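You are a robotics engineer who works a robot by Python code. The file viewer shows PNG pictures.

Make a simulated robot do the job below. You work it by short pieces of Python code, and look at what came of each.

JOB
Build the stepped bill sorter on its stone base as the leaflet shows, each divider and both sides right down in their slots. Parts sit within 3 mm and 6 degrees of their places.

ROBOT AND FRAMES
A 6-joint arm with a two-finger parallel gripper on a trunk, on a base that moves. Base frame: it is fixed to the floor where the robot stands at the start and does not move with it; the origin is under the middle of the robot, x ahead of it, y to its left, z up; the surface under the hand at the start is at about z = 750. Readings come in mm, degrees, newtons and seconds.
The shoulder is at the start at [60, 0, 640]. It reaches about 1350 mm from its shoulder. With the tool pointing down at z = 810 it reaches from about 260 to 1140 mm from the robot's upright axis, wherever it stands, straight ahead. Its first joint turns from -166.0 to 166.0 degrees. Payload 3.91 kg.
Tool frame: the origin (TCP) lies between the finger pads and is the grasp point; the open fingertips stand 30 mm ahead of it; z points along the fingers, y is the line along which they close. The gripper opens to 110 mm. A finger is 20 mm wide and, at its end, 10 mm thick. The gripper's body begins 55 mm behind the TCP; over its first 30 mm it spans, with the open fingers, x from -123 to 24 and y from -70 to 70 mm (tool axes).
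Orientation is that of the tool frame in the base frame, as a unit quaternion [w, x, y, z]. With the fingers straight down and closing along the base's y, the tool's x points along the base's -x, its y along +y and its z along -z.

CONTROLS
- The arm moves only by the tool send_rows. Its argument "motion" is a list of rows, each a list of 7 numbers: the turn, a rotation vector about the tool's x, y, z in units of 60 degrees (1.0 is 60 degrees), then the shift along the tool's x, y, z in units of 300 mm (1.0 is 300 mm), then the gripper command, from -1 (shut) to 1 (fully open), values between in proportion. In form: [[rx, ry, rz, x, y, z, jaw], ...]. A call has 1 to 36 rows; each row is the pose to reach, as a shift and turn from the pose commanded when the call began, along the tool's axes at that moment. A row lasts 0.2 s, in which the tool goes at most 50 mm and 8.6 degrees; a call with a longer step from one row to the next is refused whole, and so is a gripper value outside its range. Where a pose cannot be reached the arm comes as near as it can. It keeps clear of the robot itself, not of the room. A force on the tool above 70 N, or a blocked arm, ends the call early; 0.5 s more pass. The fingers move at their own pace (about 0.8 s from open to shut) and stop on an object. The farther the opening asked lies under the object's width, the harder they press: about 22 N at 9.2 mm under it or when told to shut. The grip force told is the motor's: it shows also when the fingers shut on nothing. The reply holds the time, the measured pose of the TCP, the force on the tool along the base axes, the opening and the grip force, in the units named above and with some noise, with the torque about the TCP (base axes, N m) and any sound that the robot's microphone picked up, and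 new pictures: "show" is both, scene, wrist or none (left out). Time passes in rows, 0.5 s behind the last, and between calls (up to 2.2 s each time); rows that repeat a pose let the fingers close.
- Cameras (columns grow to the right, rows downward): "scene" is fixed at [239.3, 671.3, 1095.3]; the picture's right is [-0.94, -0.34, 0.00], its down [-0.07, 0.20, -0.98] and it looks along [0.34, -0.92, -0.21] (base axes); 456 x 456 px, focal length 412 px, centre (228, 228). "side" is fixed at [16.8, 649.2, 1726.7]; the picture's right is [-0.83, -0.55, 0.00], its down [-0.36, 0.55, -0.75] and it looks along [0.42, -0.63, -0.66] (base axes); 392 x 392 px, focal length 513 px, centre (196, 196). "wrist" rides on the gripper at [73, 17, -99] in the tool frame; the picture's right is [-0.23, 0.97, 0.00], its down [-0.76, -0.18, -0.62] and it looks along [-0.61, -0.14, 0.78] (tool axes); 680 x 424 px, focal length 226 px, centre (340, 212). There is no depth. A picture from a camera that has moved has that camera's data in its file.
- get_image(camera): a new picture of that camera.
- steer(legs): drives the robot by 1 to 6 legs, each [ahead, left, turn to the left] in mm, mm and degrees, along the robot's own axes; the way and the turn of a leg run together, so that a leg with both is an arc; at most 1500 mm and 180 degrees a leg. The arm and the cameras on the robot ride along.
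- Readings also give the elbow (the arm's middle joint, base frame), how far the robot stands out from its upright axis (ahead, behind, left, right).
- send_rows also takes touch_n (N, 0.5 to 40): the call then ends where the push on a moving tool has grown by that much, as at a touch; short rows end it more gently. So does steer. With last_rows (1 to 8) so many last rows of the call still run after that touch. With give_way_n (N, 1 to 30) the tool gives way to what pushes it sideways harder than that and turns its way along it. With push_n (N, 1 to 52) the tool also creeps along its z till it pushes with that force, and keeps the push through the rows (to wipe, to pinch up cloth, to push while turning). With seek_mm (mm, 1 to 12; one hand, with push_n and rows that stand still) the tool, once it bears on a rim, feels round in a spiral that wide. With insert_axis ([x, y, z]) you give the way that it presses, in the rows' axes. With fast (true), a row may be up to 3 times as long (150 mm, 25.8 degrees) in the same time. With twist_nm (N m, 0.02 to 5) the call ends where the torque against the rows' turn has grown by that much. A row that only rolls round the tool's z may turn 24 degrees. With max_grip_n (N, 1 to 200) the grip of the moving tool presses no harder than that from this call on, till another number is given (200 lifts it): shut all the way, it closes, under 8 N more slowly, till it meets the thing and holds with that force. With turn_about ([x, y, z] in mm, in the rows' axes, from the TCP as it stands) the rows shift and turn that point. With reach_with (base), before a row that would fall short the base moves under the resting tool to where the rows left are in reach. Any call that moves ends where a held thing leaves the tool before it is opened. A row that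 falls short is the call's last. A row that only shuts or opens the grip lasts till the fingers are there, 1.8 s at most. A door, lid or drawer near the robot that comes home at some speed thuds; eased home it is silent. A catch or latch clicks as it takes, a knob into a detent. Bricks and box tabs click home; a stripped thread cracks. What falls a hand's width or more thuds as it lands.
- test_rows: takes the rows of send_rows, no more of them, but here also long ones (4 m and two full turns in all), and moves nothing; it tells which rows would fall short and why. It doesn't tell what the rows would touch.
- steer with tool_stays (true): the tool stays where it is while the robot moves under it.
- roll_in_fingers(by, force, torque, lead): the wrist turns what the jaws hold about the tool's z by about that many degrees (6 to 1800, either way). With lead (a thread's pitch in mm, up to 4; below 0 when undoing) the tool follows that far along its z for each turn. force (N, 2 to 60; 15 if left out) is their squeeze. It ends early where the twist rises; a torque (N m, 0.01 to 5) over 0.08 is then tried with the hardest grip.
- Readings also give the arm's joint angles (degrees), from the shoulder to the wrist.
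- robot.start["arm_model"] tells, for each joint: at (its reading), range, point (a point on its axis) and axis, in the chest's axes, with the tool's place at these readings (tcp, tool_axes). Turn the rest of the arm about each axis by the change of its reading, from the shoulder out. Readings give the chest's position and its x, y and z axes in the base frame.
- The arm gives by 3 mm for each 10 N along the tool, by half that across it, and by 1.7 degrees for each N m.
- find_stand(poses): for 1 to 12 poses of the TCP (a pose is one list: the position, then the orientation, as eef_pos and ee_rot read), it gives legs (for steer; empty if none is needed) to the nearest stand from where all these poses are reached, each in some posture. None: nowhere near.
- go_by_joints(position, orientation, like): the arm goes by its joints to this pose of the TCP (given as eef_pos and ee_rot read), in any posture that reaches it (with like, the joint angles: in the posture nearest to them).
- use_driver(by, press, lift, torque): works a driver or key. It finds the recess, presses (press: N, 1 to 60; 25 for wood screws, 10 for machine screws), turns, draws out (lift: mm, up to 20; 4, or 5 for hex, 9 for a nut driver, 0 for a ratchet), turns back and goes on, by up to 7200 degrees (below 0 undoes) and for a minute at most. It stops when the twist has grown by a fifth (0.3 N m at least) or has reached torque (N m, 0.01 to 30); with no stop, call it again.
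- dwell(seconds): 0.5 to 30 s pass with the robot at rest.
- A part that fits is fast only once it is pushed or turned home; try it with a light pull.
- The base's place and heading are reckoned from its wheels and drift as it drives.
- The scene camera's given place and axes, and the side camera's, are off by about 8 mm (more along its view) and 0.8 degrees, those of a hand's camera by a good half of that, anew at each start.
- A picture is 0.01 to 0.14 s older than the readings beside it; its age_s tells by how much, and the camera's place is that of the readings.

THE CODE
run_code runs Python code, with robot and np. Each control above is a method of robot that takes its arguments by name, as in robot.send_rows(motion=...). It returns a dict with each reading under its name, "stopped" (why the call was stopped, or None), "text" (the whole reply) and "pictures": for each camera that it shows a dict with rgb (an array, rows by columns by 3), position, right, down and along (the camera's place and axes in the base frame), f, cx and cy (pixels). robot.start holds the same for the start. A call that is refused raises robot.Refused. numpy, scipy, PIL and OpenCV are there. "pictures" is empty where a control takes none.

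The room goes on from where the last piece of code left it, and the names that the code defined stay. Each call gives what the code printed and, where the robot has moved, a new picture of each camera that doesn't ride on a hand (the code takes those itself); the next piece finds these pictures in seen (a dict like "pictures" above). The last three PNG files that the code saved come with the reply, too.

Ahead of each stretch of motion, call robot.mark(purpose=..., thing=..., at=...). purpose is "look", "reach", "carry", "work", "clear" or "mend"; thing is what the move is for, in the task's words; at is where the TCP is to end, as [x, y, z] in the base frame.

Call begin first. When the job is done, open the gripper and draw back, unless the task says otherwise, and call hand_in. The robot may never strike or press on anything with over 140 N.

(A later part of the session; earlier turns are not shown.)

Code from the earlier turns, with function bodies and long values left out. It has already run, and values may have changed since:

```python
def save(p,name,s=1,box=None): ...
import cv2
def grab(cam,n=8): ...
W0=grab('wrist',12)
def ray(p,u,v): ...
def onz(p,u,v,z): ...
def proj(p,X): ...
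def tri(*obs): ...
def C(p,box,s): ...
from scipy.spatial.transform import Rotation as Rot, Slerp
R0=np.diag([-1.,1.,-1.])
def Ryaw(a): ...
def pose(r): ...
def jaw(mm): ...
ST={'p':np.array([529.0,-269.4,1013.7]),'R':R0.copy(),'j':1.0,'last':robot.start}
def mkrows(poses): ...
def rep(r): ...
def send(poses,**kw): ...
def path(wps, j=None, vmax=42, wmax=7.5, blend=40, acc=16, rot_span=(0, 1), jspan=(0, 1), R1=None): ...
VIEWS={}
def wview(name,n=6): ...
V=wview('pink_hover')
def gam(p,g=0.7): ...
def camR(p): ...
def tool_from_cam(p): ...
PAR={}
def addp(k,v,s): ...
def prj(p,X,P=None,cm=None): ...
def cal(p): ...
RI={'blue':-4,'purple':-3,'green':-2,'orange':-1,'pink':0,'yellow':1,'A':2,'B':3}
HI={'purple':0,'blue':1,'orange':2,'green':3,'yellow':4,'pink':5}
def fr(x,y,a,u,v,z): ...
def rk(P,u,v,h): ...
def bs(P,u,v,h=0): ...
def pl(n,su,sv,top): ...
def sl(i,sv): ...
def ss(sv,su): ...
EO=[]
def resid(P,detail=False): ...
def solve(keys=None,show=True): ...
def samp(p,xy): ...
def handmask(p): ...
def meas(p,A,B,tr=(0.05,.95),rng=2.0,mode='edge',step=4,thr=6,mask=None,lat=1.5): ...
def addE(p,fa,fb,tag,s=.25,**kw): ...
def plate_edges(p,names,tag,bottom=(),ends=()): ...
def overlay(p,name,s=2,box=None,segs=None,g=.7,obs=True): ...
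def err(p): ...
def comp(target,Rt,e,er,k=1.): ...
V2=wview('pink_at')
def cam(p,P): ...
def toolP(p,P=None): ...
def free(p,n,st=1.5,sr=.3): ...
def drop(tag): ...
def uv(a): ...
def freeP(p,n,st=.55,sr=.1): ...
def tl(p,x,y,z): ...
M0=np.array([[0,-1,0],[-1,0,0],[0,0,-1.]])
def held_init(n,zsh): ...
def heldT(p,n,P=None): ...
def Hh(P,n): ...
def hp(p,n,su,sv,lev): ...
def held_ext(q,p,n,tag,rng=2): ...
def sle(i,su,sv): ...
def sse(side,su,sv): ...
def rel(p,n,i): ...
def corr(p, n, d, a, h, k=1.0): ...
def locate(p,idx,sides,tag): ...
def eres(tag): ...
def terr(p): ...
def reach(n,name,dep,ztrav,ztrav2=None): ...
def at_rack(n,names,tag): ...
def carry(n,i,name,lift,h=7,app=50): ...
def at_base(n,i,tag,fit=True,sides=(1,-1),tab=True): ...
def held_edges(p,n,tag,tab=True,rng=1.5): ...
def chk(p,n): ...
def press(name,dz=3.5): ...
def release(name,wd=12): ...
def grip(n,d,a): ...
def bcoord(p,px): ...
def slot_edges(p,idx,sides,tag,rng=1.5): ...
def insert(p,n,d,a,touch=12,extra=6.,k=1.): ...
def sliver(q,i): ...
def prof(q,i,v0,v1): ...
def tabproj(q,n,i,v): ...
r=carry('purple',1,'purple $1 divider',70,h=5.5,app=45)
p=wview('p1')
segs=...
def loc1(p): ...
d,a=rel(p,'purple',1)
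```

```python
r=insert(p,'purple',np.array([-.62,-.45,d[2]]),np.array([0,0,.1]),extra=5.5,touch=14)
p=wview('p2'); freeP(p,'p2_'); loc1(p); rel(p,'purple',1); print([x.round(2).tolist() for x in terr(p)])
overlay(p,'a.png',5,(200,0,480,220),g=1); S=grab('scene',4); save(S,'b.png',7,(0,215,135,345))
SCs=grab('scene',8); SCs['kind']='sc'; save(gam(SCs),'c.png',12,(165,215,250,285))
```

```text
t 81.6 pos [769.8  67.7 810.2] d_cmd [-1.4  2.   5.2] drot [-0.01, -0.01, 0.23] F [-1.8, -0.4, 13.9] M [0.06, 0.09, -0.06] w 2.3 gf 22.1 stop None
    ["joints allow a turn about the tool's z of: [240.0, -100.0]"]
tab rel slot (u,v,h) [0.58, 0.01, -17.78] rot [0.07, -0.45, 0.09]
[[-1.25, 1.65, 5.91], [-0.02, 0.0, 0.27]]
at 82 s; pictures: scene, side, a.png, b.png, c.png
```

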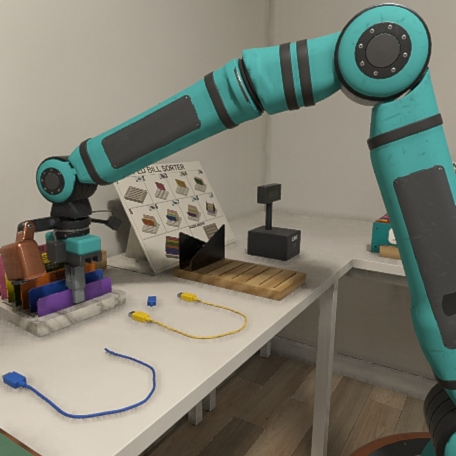

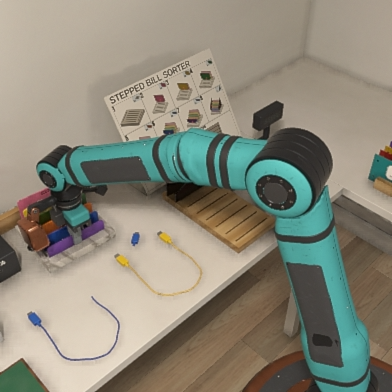

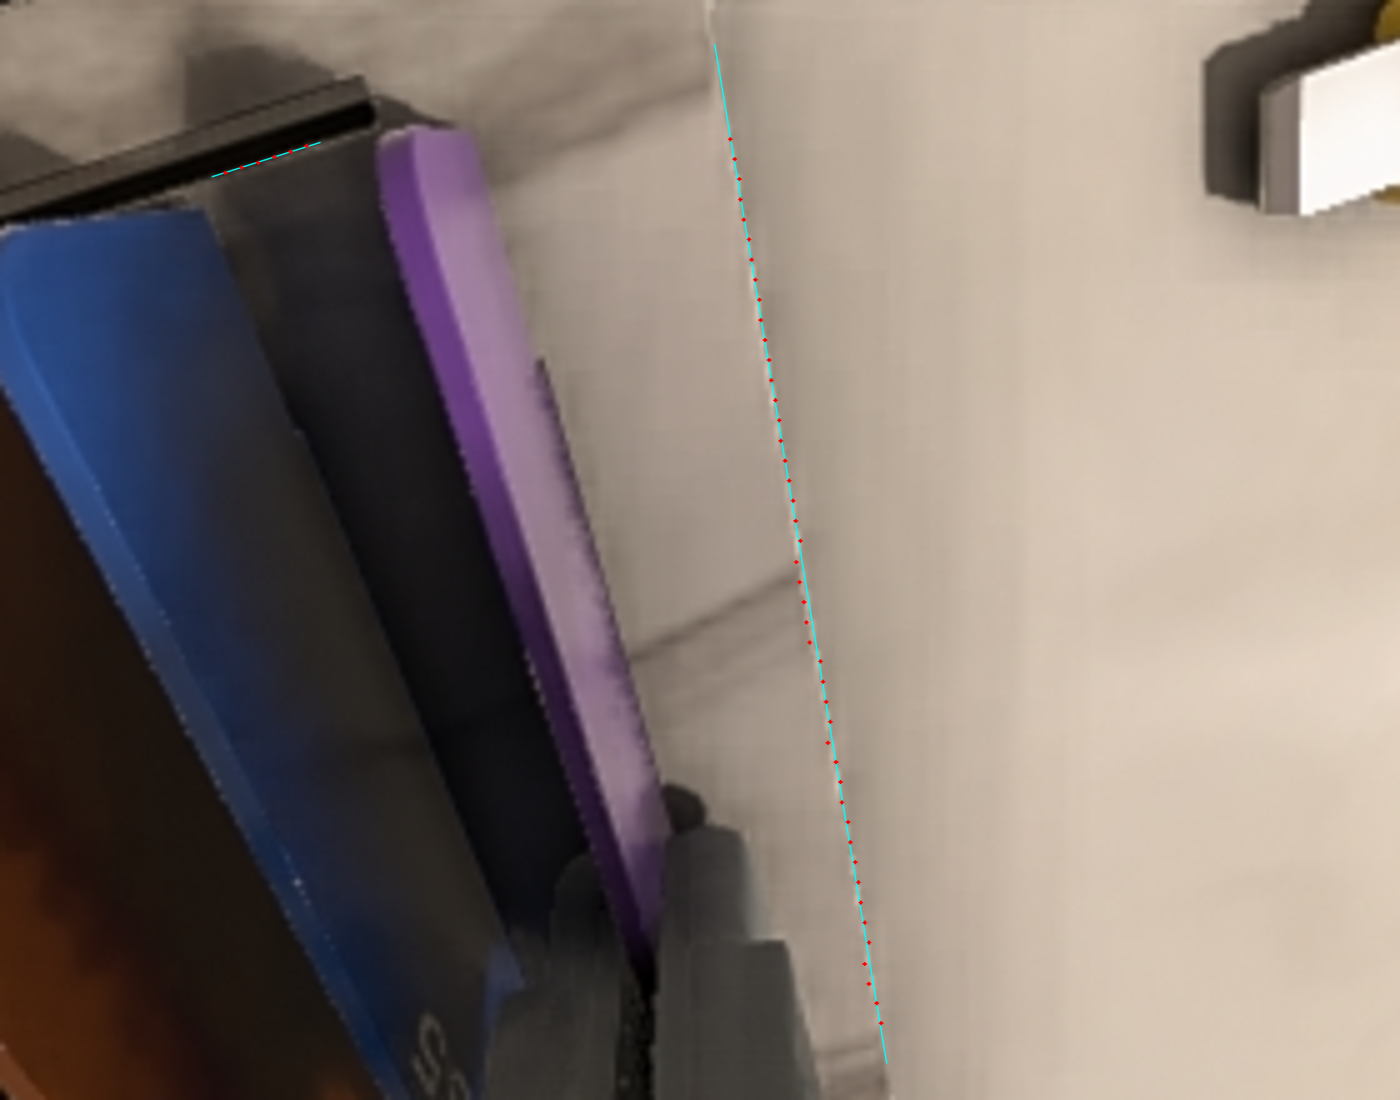

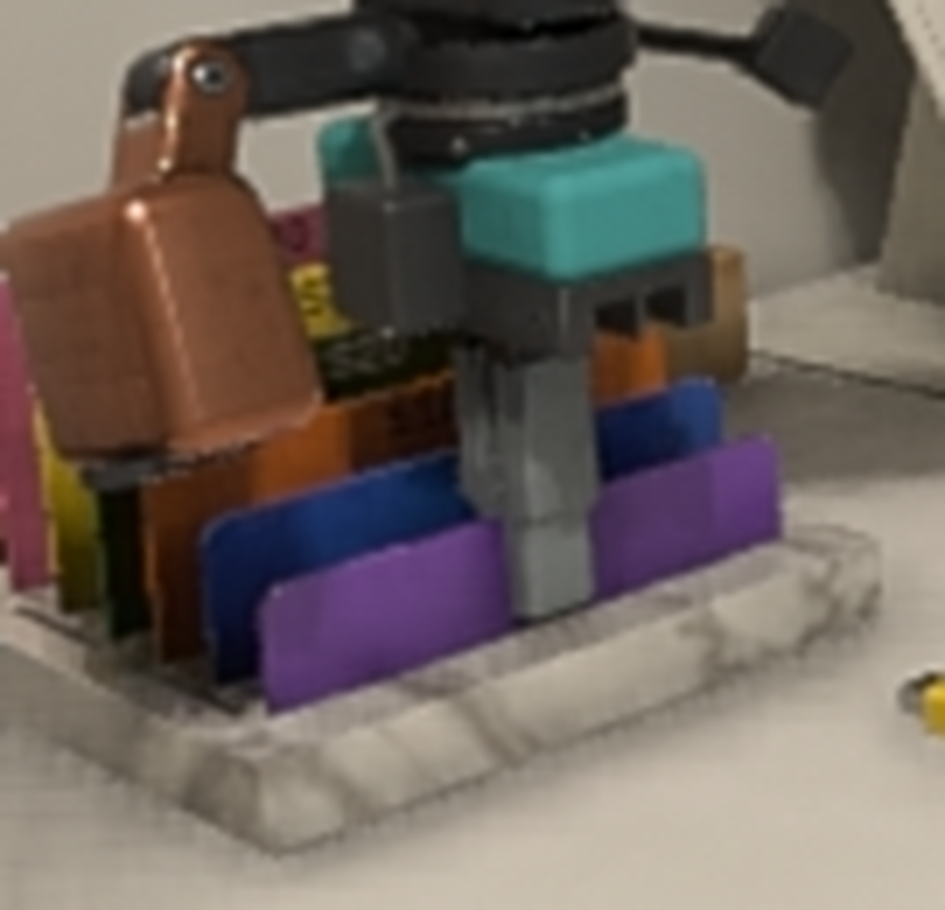

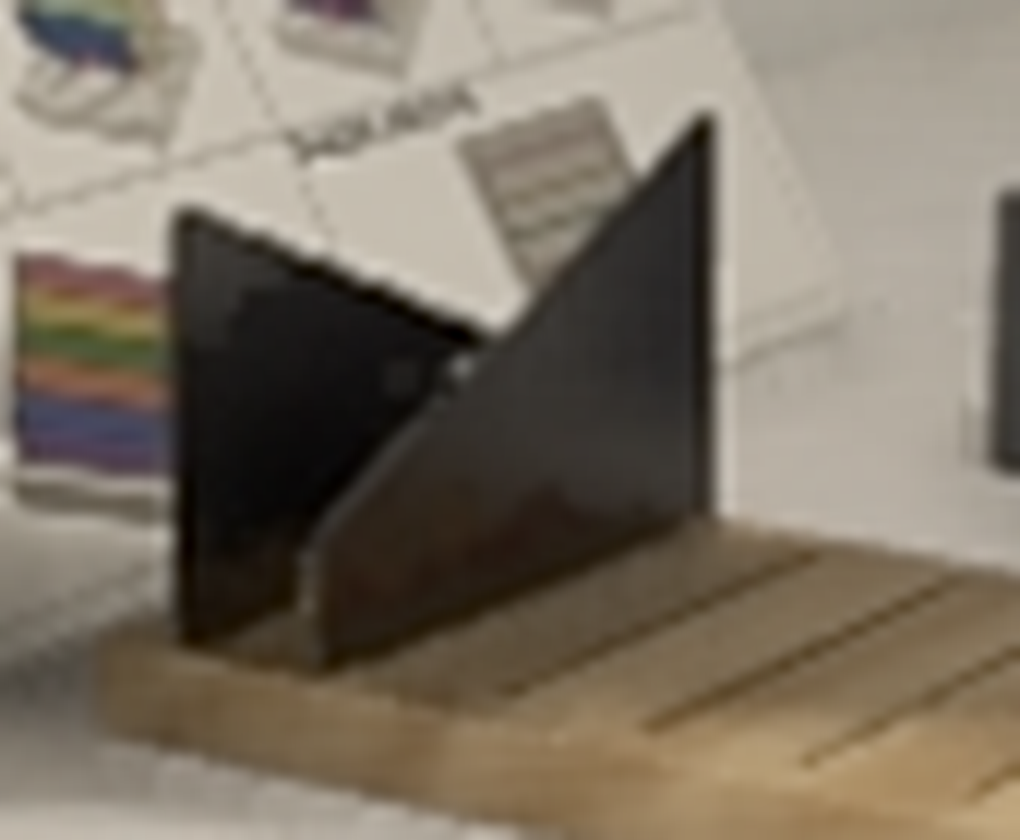

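```python
for k,v,s in (('Ls',147,4),('hl',31,5),('ht',99,5),('Au',0,.6),('Av',0,1),('Bu',0,.6),('Bv',0,1),('stl',118,3),('sto',0,2),('std',17,2)): addp(k,v,s)
TD={'A':-1,'B':1}
def sp(n,su,e,top):
    return lambda P: rk(P,RI[n]*P['rp']+P[n+'u']+su*P['pt']/2,P[n+'v']+TD[n]*e*P['Ls']/2,top*(P['ht'] if e>0 else P['hl']))
def side_edges(p,n,tag,ttr=(.08,.92),ends=(1,-1),bottom=False,rng=2.5,s=.3):
    o=cam(p,PAR)[0]; U,Vv=uv(PAR['ra']); su=np.sign((o-sp(n,0,1,1)(PAR))@U)
    addE(p,sp(n,-su,1,1),sp(n,-su,-1,1),tag,tr=ttr,rng=rng,s=s)
    if bottom: addE(p,sp(n,su,1,0),sp(n,su,-1,0),tag,s=.6,rng=rng)
    for e in ends:
        sv=TD[n]*e; s2=-su if np.sign((o-sp(n,0,e,1)(PAR))@Vv)==sv else su
        addE(p,sp(n,s2,e,0),sp(n,s2,e,1),tag,tr=(.15,.85),rng=rng,s=s)
for it in range(3):
    EO.clear()
    side_edges(SCs,'A','s',ttr=(.08,.5),ends=(1,)); side_edges(SCs,'B','s',ttr=(.08,.6),ends=(1,))
    side_edges(W0,'A','s',ttr=(.7,.92),ends=(1,)); side_edges(W0,'B','s',ttr=(.08,.8),ends=(1,))
    side_edges(V,'B','s',ttr=(.08,.8),ends=(1,)); side_edges(V,'A','s',ttr=(.6,.9),ends=(1,))
    side_edges(V2,'A','s',ttr=(.07,.2),ends=(1,)); side_edges(V2,'B','s',ttr=(.2,.5),ends=(1,))
    side_edges(VIEWS['y0'],'A','s',ttr=(.07,.16),ends=(1,)); side_edges(VIEWS['g0'],'A','s',ttr=(.85,.92),ends=(-1,),bottom=True)
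    solve(['Ls','hl','ht','Au','Av','Bu','Bv'],show=it==2)
overlay(SCs,'a.png',12,(165,215,250,285)); overlay(V,'b.png',5,(170,40,330,270))
t,R=toolP(p); fs=[(t+R@[x,y,z0],t+R@[x,y,z1]) for x in(10,-10) for y,z0,z1 in((11.5,30,0),(16.5,0,-45))]
overlay(SCs,'c.png',20,(58,250,100,310),segs=fs,obs=False)
```

```text
rms 0.84 Ls=149.250±0.24  hl=30.840±0.29  ht=98.069±0.19  Au=0.489±0.15  Av=0.362±0.12  Bu=-0.129±0.15  Bv=-0.159±0.22
at 82 s; pictures: a.png, b.png, c.png
```

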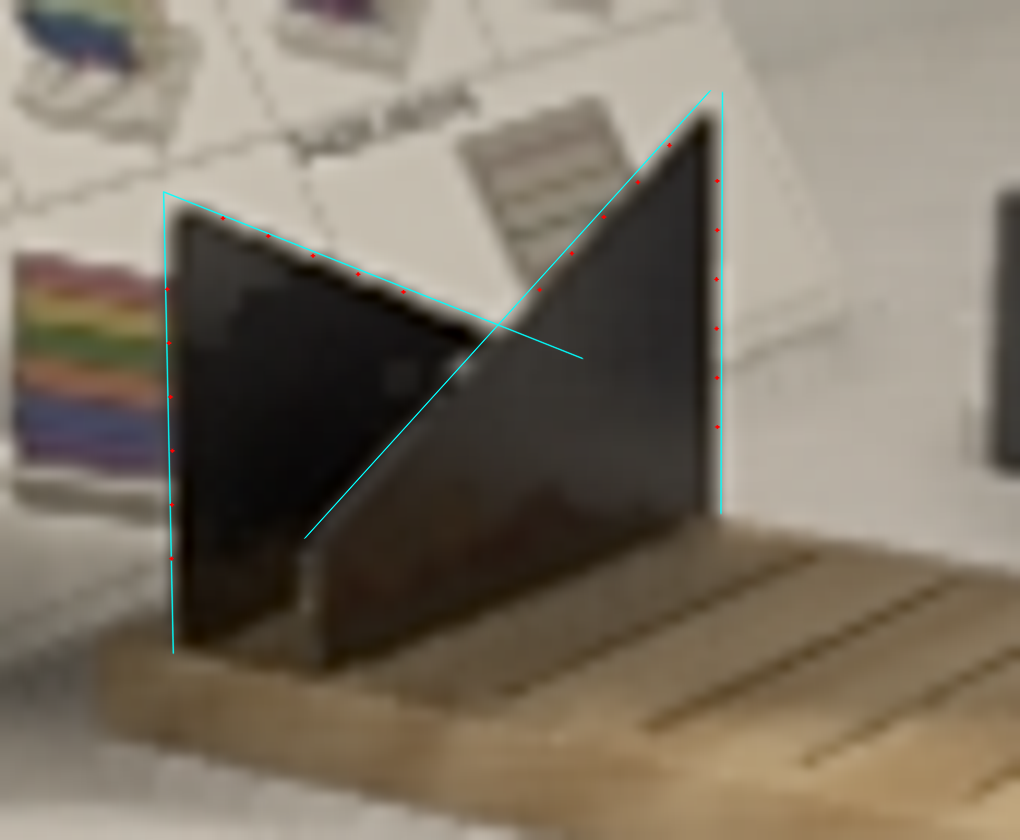

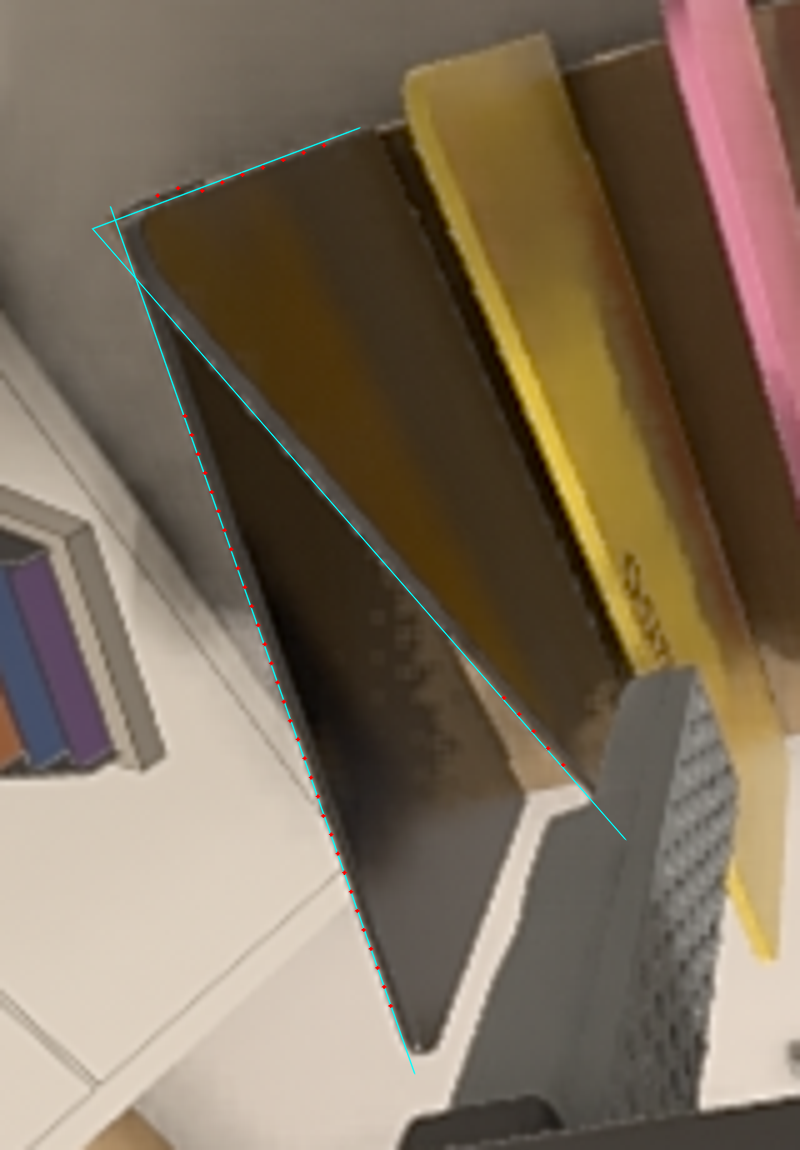

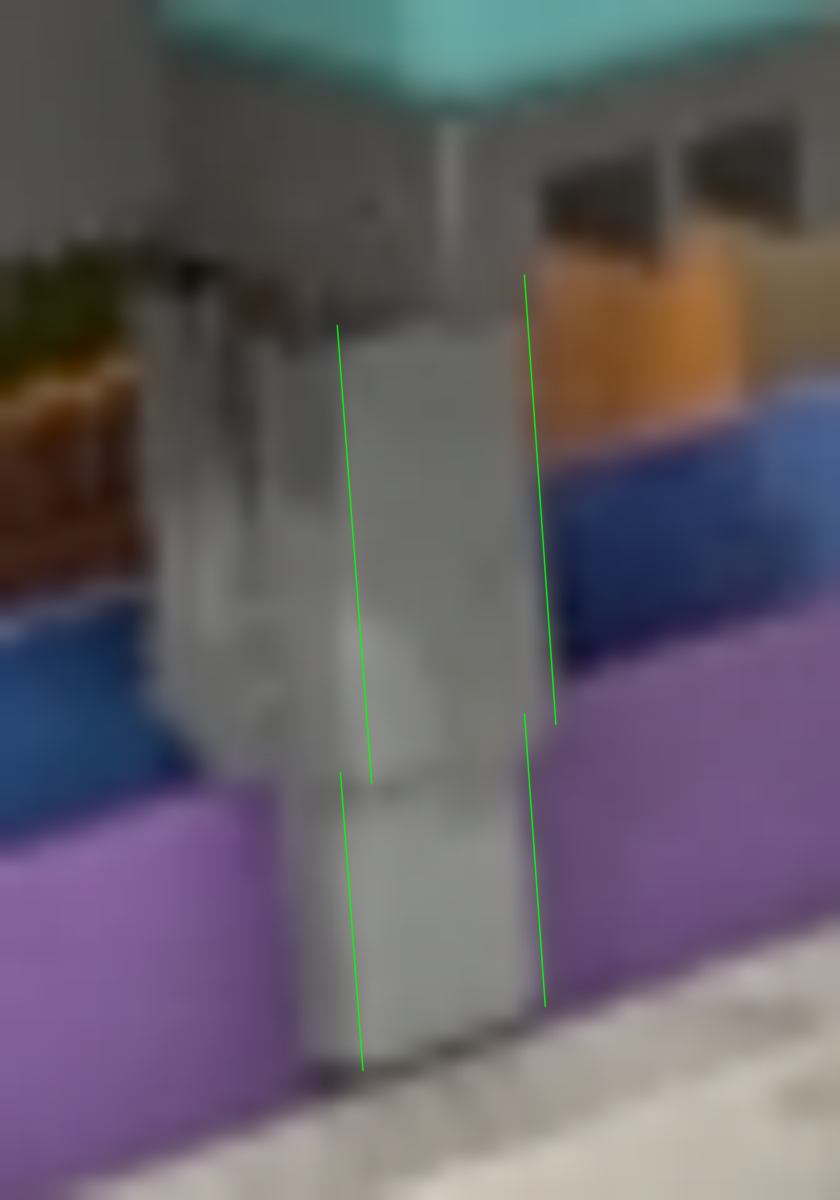

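```python
PAR['so']=0.; PAR['sl']=121.
ER=(np.array([-.8,.9,1.1]),np.array([.05,-.05,-.3]))
def scen(n,h): return rk(PAR,RI[n]*PAR['rp']+PAR[n+'u'],PAR[n+'v'],h)
tg=scen('A',72); p1,R1=comp(tg,Ryaw(90+PAR['ra']),*ER)
# is the later turn to the right slot within the wrist's range?
tst=[(p1+[0,0,90],R1,0),(p1,R1,0),(p1+[0,0,130],R1,0),(bs(PAR,0,-83.4,190),Ryaw(180+PAR['ba']),0),(bs(PAR,0,-83.4,66),Ryaw(182+PAR['ba']),0)]
print(robot.test_rows(motion=mkrows(tst))['text'])
r=release('purple $1 divider'); assert r['grip_width']>8
p0=ST['p'].copy(); robot.mark(purpose='reach',thing='first side',at=list(tg))
r=send(path([[p0[0],p0[1],905],[p1[0],p1[1],940],p1],R1=R1,j=jaw(22),blend=28,rot_span=(.25,.7),jspan=(.4,.7),acc=12))
pA=wview('A0'); freeP(pA,'A0_',.7,.12); save(gam(pA),'a.png',2)
SCd=grab('scene',8); SCd['kind']='sc'; SDd=grab('side',8); SDd['kind']='sd'; save(SDd,'b.png',9,(0,165,125,280))
```

```text
every row is in reach
t 82.4 pos [771.8  67.6 812.2] d_cmd [0.6 1.9 1.4] drot [-0.08, 0.09, 0.07] F [-0.5, -0.1, 0.1] M [0.01, 0.0, 0.02] w 12.4 gf 0.0 stop None
    ["joints allow a turn about the tool's z of: [240.0, -100.0]"]
t 86.8 pos [ 637.8 -272.   842.1] d_cmd [-0.3  1.   1.1] drot [-0.2, -0.1, -0.05] F [0.5, -0.6, -0.1] M [0.0, -0.01, -0.01] w 22.1 gf 0.0 stop None
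    ["joints allow a turn about the tool's z of: [270.0, -70.0]"]
at 87 s; pictures: scene, side, a.png, b.png
```

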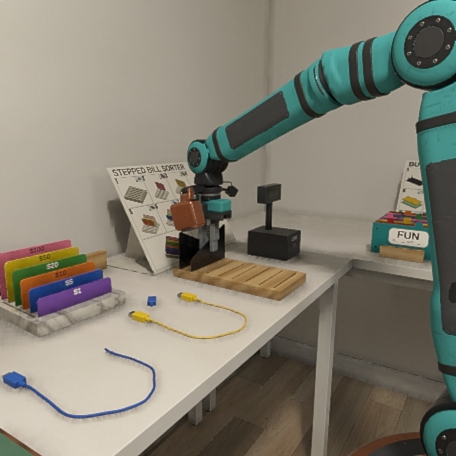

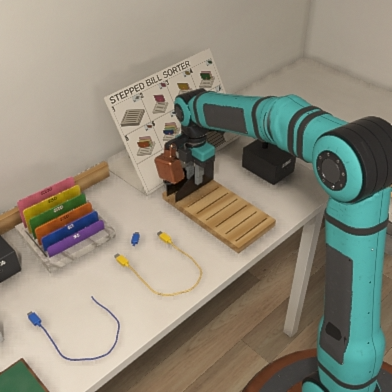

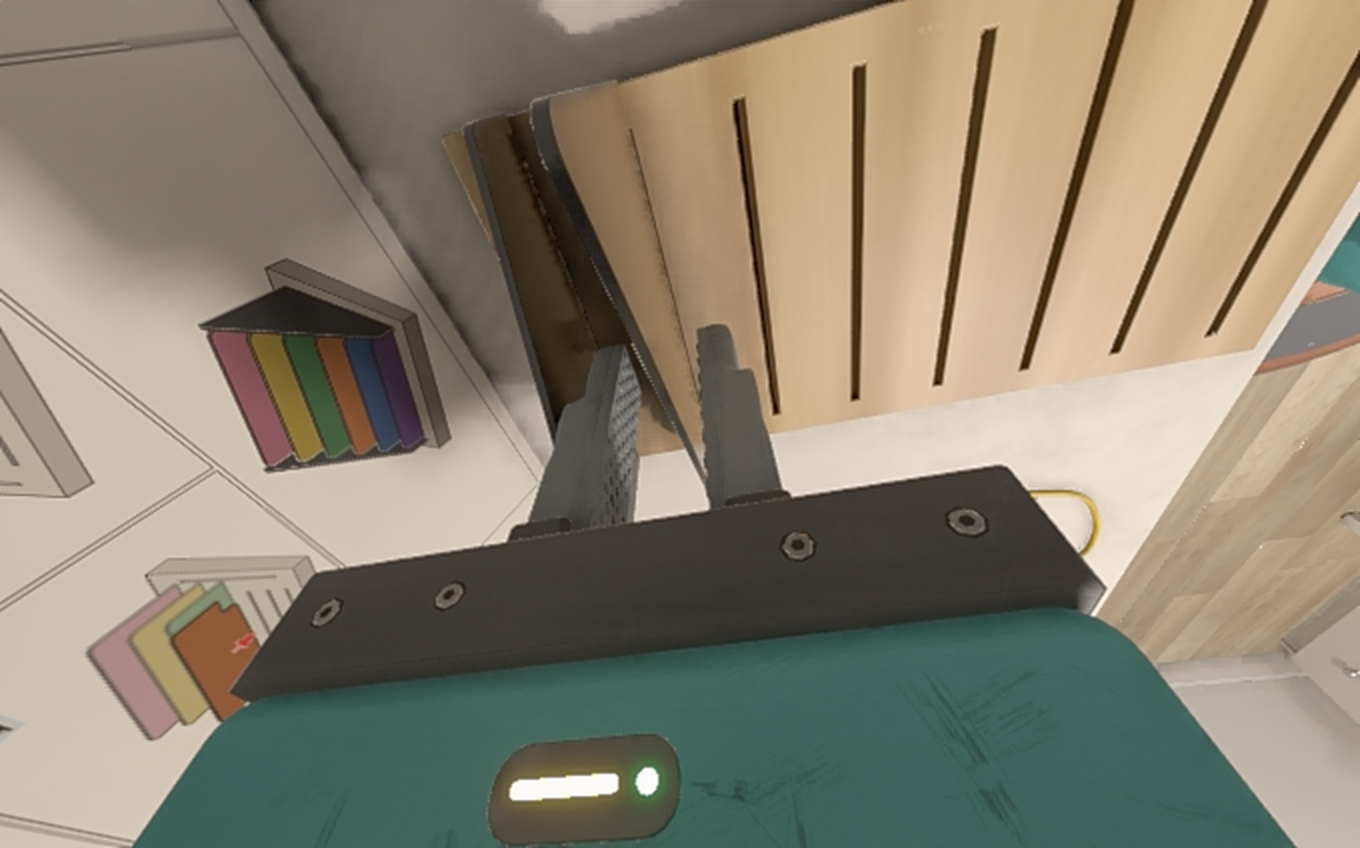

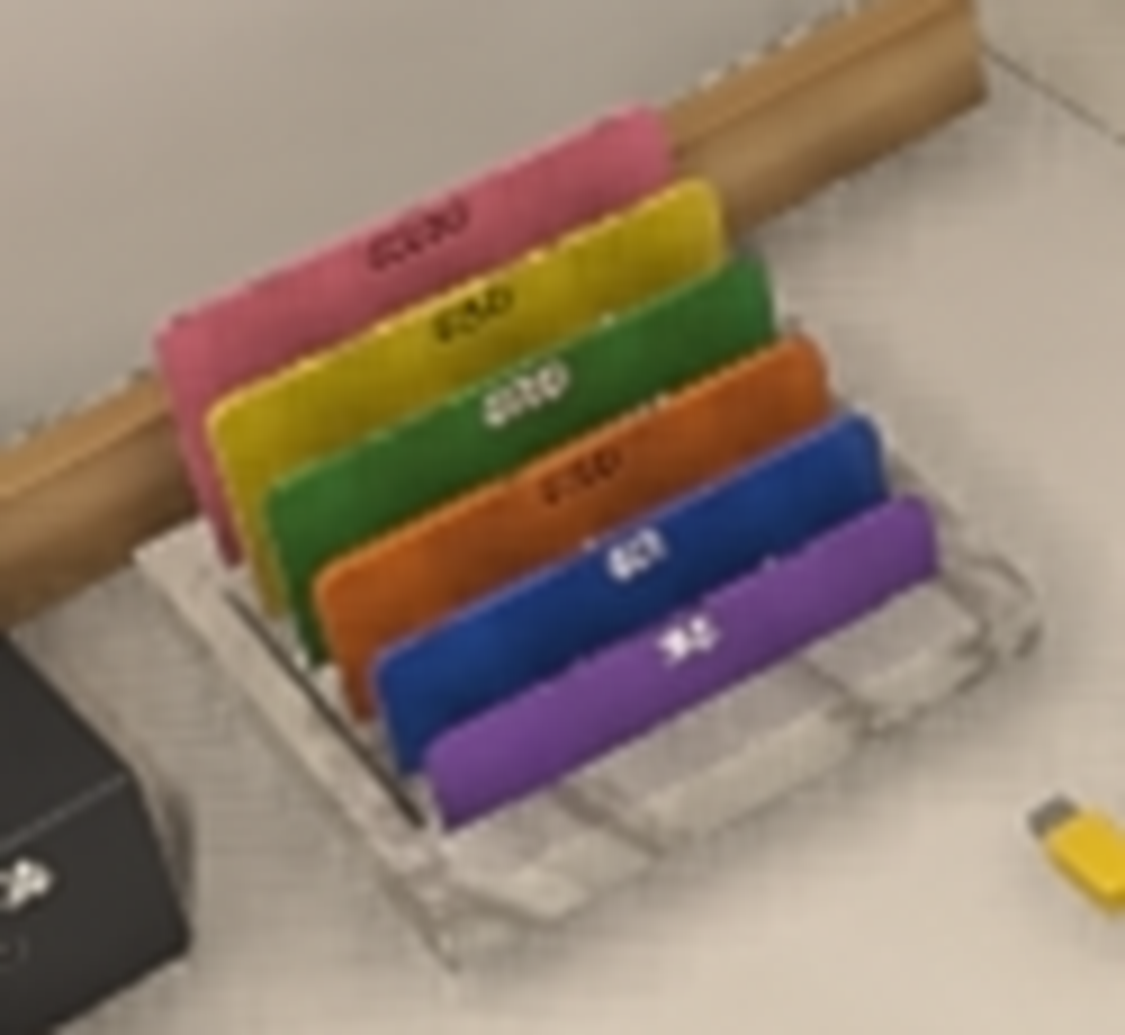

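```python
addp('rl',121,2); addp('rv',0,.5); addp('ru',0,.4)
def rsl(i,su,sv): return lambda P: rk(P,P['ru']+i*P['rp']+su*2,P['rv']+sv*P['rl']/2,0)
def rack_slots(p,idx,tag,rng=2):
    for i in idx:
        addE(p,rsl(i,0,-1),rsl(i,0,1),tag,mode='dark',rng=rng+3,thr=20,s=.2 if i<max(idx) else .5)
        for sv in(1,-1): addE(p,rsl(i,-1,sv),rsl(i,1,sv),tag,tr=(.3,.7),rng=rng,thr=12,lat=.5,s=.25)
for rg in (3,2,1.5):
    EO.clear(); rack_slots(pA,[1,0,-1,-2,-3],'r',rg); rack_slots(VIEWS['o0'],[1,0,-2],'r',rg); rack_slots(VIEWS['y0'],[0],'r',rg)
    side_edges(pA,'B','s',ttr=(.7,.9),ends=(),rng=rg)
    solve(pA['keys']+['rl','rv','ru','Bu'],show=rg==1.5)
def relrack(p,n):
    t,R=toolP(p); Rr=Rot.from_euler('z',PAR['ra'],degrees=True).as_matrix()
    d=Rr.T@(t-rk(PAR,RI[n]*PAR['rp']+PAR['ru'],PAR['rv'],0)); a=Rot.from_matrix(Rr.T@R@M0).as_rotvec(degrees=True)
    print('tool rel rack slot',d.round(2).tolist(),a.round(2).tolist(),'err',[x.round(2).tolist() for x in terr(p)]); return d,a
d,a=relrack(pA,'A')
segs=[(rsl(2,-1,-1)(PAR),rsl(2,1,-1)(PAR))]+[(sp('A',*x)(PAR),sp('A',*y)(PAR)) for x,y in (((-1,1,0),(-1,1,1)),((1,1,1),(1,-1,1)),((-1,1,1),(-1,-1,1)))]
overlay(pA,'a.png',9,(245,25,385,175),segs=segs); save(pA,'b.png',12,(255,25,355,105))
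```

```text
rms 0.57 A0_tx=0.328±0.12  A0_ty=-0.733±0.20  A0_tz=-0.326±0.39  A0_rx=-0.097±0.09  A0_ry=-0.209±0.10  A0_rz=-0.105±0.06  rl=124.207±0.24  rv=0.954±0.14  ru=0.363±0.06  Bu=-0.113±0.24
tool rel rack slot [0.85, -0.25, 70.72] [-0.25, -0.2, 0.2] err [[-0.01, 1.08, -0.18], [-0.24, -0.19, -0.1]]
at 87 s; pictures: a.png, b.png
```

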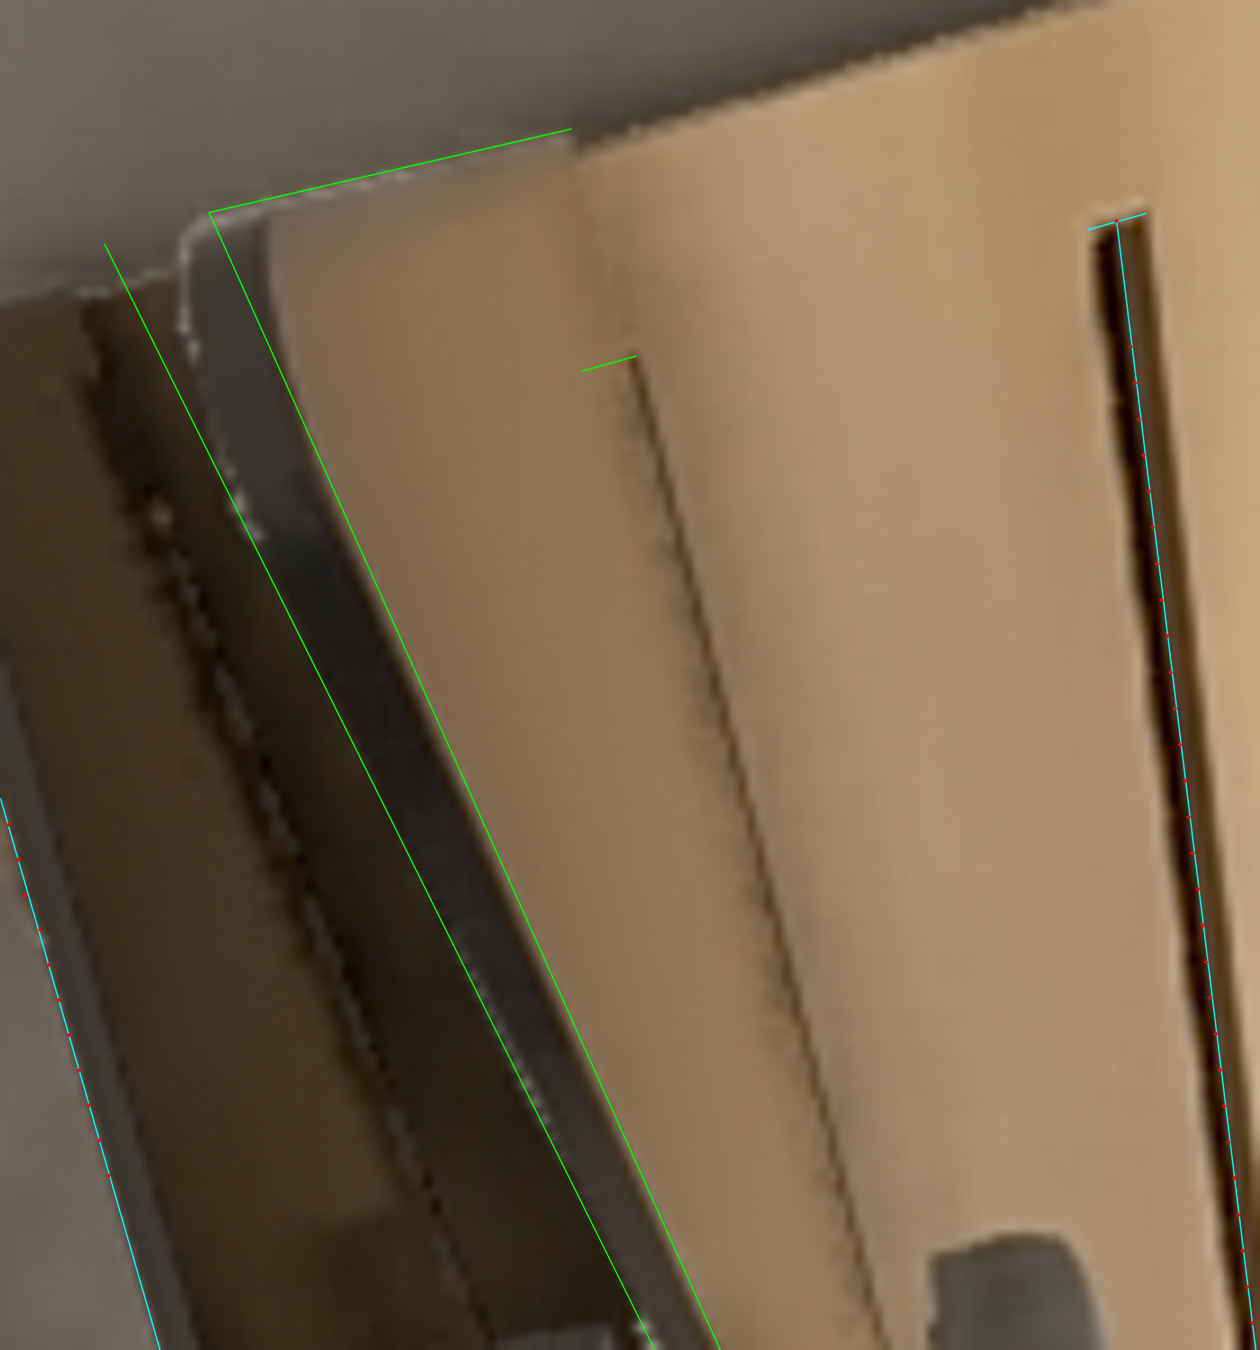

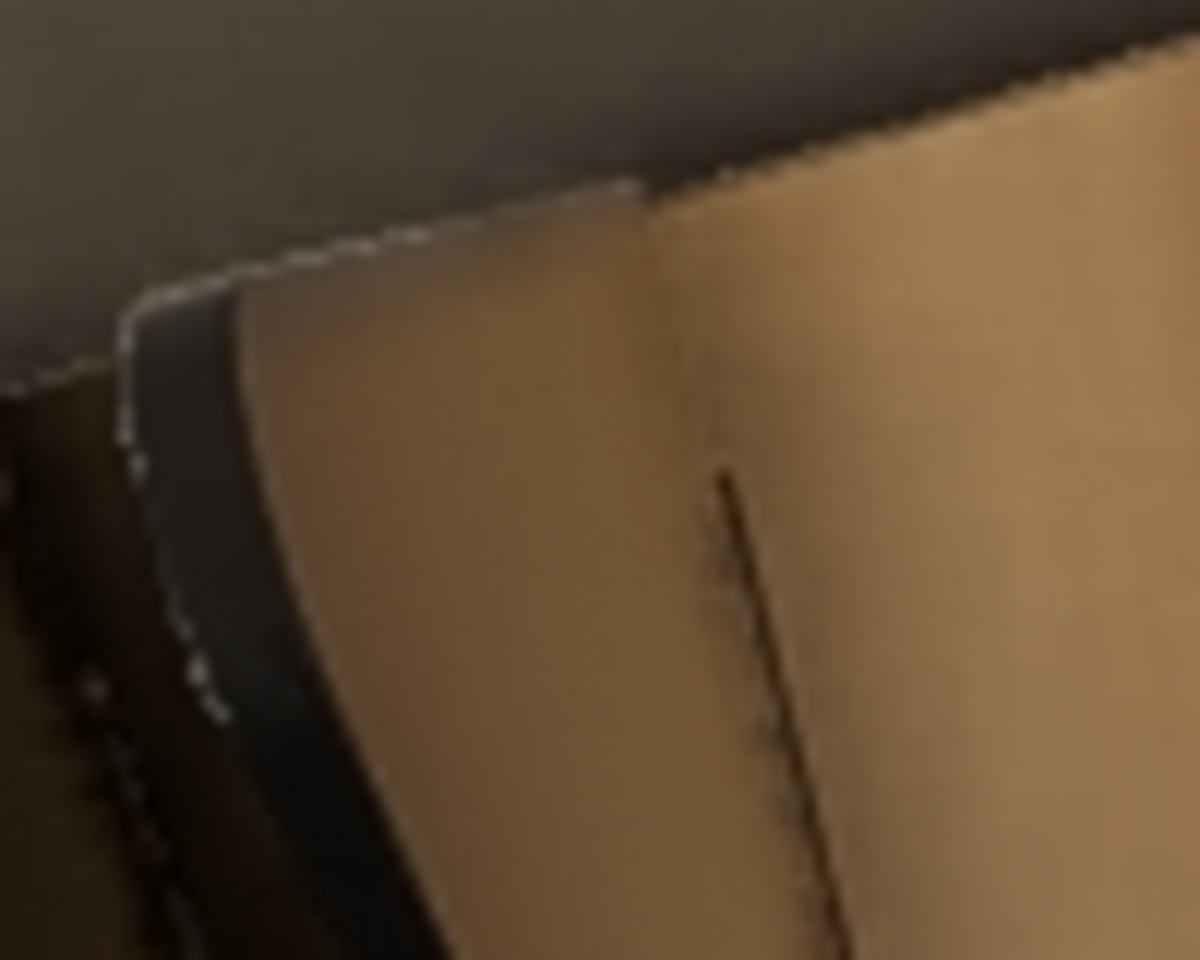

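```python
PAR['Ls']=150.; PAR['Av']=.75; PAR['stl']=119.5
U,Vv=uv(PAR['ra']); p1=ST['p']-U*.75; R1=Rot.from_euler('z',-.1,degrees=True).as_matrix()@ST['R']
r=send([(p1,R1,jaw(13)),(p1,R1,-1)]); assert 1.5<r['grip_width']<4
g=wview('A_grip'); freeP(g,'Ag_',.7,.12)
for rg in (3,1.5):
    EO.clear(); rack_slots(g,[1,0,-1,-2,-3],'r',rg); solve(g['keys'],show=False)
d,a=relrack(g,'A')
def side_init(n,g,a):
    t,R=toolP(g); c=R.T@(scen(n,0)-t)
    for k,v,s in (('x',c[0],.5),('y',-.12,.1),('z',c[2]-.5,.4),('rx',.08,.08),('ry',a[0],.12),('rz',-.06,.06)): addp(n+'_h'+k,v,s)
    print(c.round(2).tolist())
side_init('A',g,a)
SY=83.5
def slotT(n):
    # frame of the seated side, in the plate's own axes
    side={'A':-1,'B':1}[n]
    return bs(PAR,0,side*SY), Rot.from_euler('z',PAR['ba']+{'A':90,'B':-90}[n],degrees=True).as_matrix()
def side_target(n):
    o,Rb=slotT(n); Rt=Rb@(cv2.Rodrigues(np.radians([PAR[n+'_hrx'],PAR[n+'_hry'],PAR[n+'_hrz']]))[0]@M0).T
    return o-Rt@np.array([PAR[n+'_hx'],PAR[n+'_hy'],PAR[n+'_hz']]),Rt
tg,Rt=side_target('A'); Ub,Vb=uv(PAR['ba'])
print(tg,Rot.from_matrix(Rt@R0.T).as_euler('zxy',degrees=True))
robot.mark(purpose='carry',thing='first side',at=list(tg))
EB=(np.array([-.6,1.5,.6]),np.array([0,0.05,-.25]))
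p1,R1=comp(tg+[0,0,45]-Vb*8,Rt,*EB); p0=ST['p'].copy()
ps=path([p0+[0,0,145],p1+[0,0,85]-Vb*14,p1],R1=R1,blend=[24,35],rot_span=(.27,.76),acc=11,wmax=8)
for q in ps: print(q[0],round(Rot.from_matrix(q[1]@R0.T).as_euler('zxy',degrees=True)[0],1))
print(robot.test_rows(motion=mkrows(ps))['text'])
```

```text
t 87.2 pos [ 637.7 -272.   840.9] d_cmd [ 0.3  0.8 -0.1] drot [-0.18, 0.06, -0.04] F [-1.1, -0.1, -0.2] M [0.05, 0.03, -0.02] w 2.3 gf 22.1 stop None
    ["joints allow a turn about the tool's z of: [270.0, -70.0]"]
tool rel rack slot [0.4, 0.14, 70.78] [-0.23, -0.1, 0.22] err [[0.35, 1.39, -0.12], [-0.2, -0.1, 0.02]]
[0.05, 0.4, 70.78]
[810.8 -32.8 844.6] [163.8  -0.1  -0.2]
[ 637.4 -272.8  846.2] 77.9
[ 637.4 -272.8  861.7] 77.9
[ 637.4 -272.8  887.5] 77.9
[ 637.4 -272.8  923.5] 77.9
[ 637.4 -272.8  956.7] 77.9
[ 640.7 -268.6  979. ] 80.7
[ 652.8 -252.9  984.9] 88.5
[ 665.9 -236.   984. ] 96.3
[ 679. -219.  983.] 104.0
[ 692.1 -202.1  982.1] 111.8
[ 705.1 -185.1  981.1] 119.5
[ 718.2 -168.2  980.2] 127.3
[ 731.3 -151.2  979.3] 135.0
[ 744.4 -134.3  978.3] 142.8
[ 757.5 -117.4  977.4] 150.5
[ 770.6 -100.4  976.5] 158.3
[783.9 -83.2 975.5] 164.1
[800.1 -61.4 966.1] 164.1
[807.1 -49.3 934.9] 164.1
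[808.3 -45.2 909.4] 164.1
[809.  -42.8 894.1] 164.1
[809.2 -42.  889. ] 164.1
every row is in reach
at 87 s; pictures: scene, side
```

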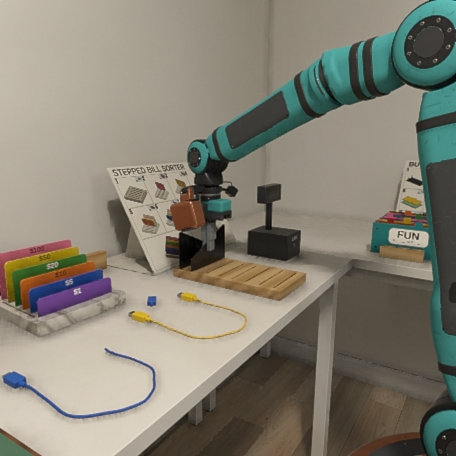

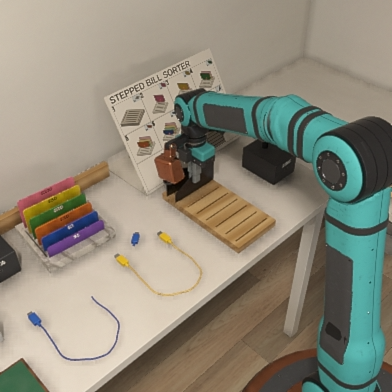

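```python
r=send(ps); print(r['joint angles'])
p=wview('A1'); freeP(p,'A1_',.8,.15); err(p)
SA=grab('scene',6); SA['kind']='sc'; DA=grab('side',6); DA['kind']='sd'
def dv(n,su,sv,top): return lambda P: bs(P,(HI[n]-2.5)*P['bp']+su*P['pt']/2+top*P.get(n+'_lean',0),sv*80,top*Hh(P,n))
def hs(p,n,su,e,lev):
    def f(P):
        o,R=heldT(p,n,P)
        v,h={'top':(P['Ls']/2,P['ht'] if e>0 else P['hl']),'sh':(P['Ls']/2,0),'in':(P['stl']/2,0),'tab':(P['stl']/2,-P['td'])}[lev]
        return o+R@np.array([su*P['pt']/2,TD[n]*e*v,h])
    return f
def model_segs(p,n,side):
    S=[(sse(side,-1,s)(PAR),sse(side,1,s)(PAR)) for s in(1,-1)]+[(sse(side,s,-1)(PAR),sse(side,s,1)(PAR)) for s in(1,-1)]
    for m in HI: S.append((dv(m,side,-1,1)(PAR),dv(m,side,1,1)(PAR),(0,255,255)))
    seq=[(1,'top'),(1,'sh'),(1,'in'),(1,'tab'),(-1,'tab'),(-1,'in'),(-1,'sh'),(-1,'top'),(1,'top')]
    for x,y in zip(seq,seq[1:]): S.append((hs(p,n,-1,*x)(PAR),hs(p,n,-1,*y)(PAR),(255,0,0)))
    return S
save(gam(p),'a.png',2); overlay(p,'b.png',4,(100,0,460,260),segs=model_segs(p,'A',-1),obs=False); overlay(SA,'c.png',8,(0,205,135,345),segs=model_segs(p,'A',-1),obs=False)
```

```text
t 92.0 pos [807.9 -40.7 889.8] d_cmd [-1.3  1.3  0.8] drot [-0.1, 0.17, 0.03] F [0.2, -0.2, -0.8] M [0.01, -0.04, -0.01] w 2.3 gf 21.7 stop None
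    ["joints allow a turn about the tool's z of: [340.0, 0.0]"]
[3.0, 15.6, 0.0, 89.6, -0.2, 74.4, -167.0]
tool [809.61, -39.15, 889.45] yaw/tilt [164.01, -0.16, -0.14] err [0.42, 2.84, 0.47] [-0.02, 0.12, -0.08]
at 92 s; pictures: scene, side, a.png, b.png, c.png
```

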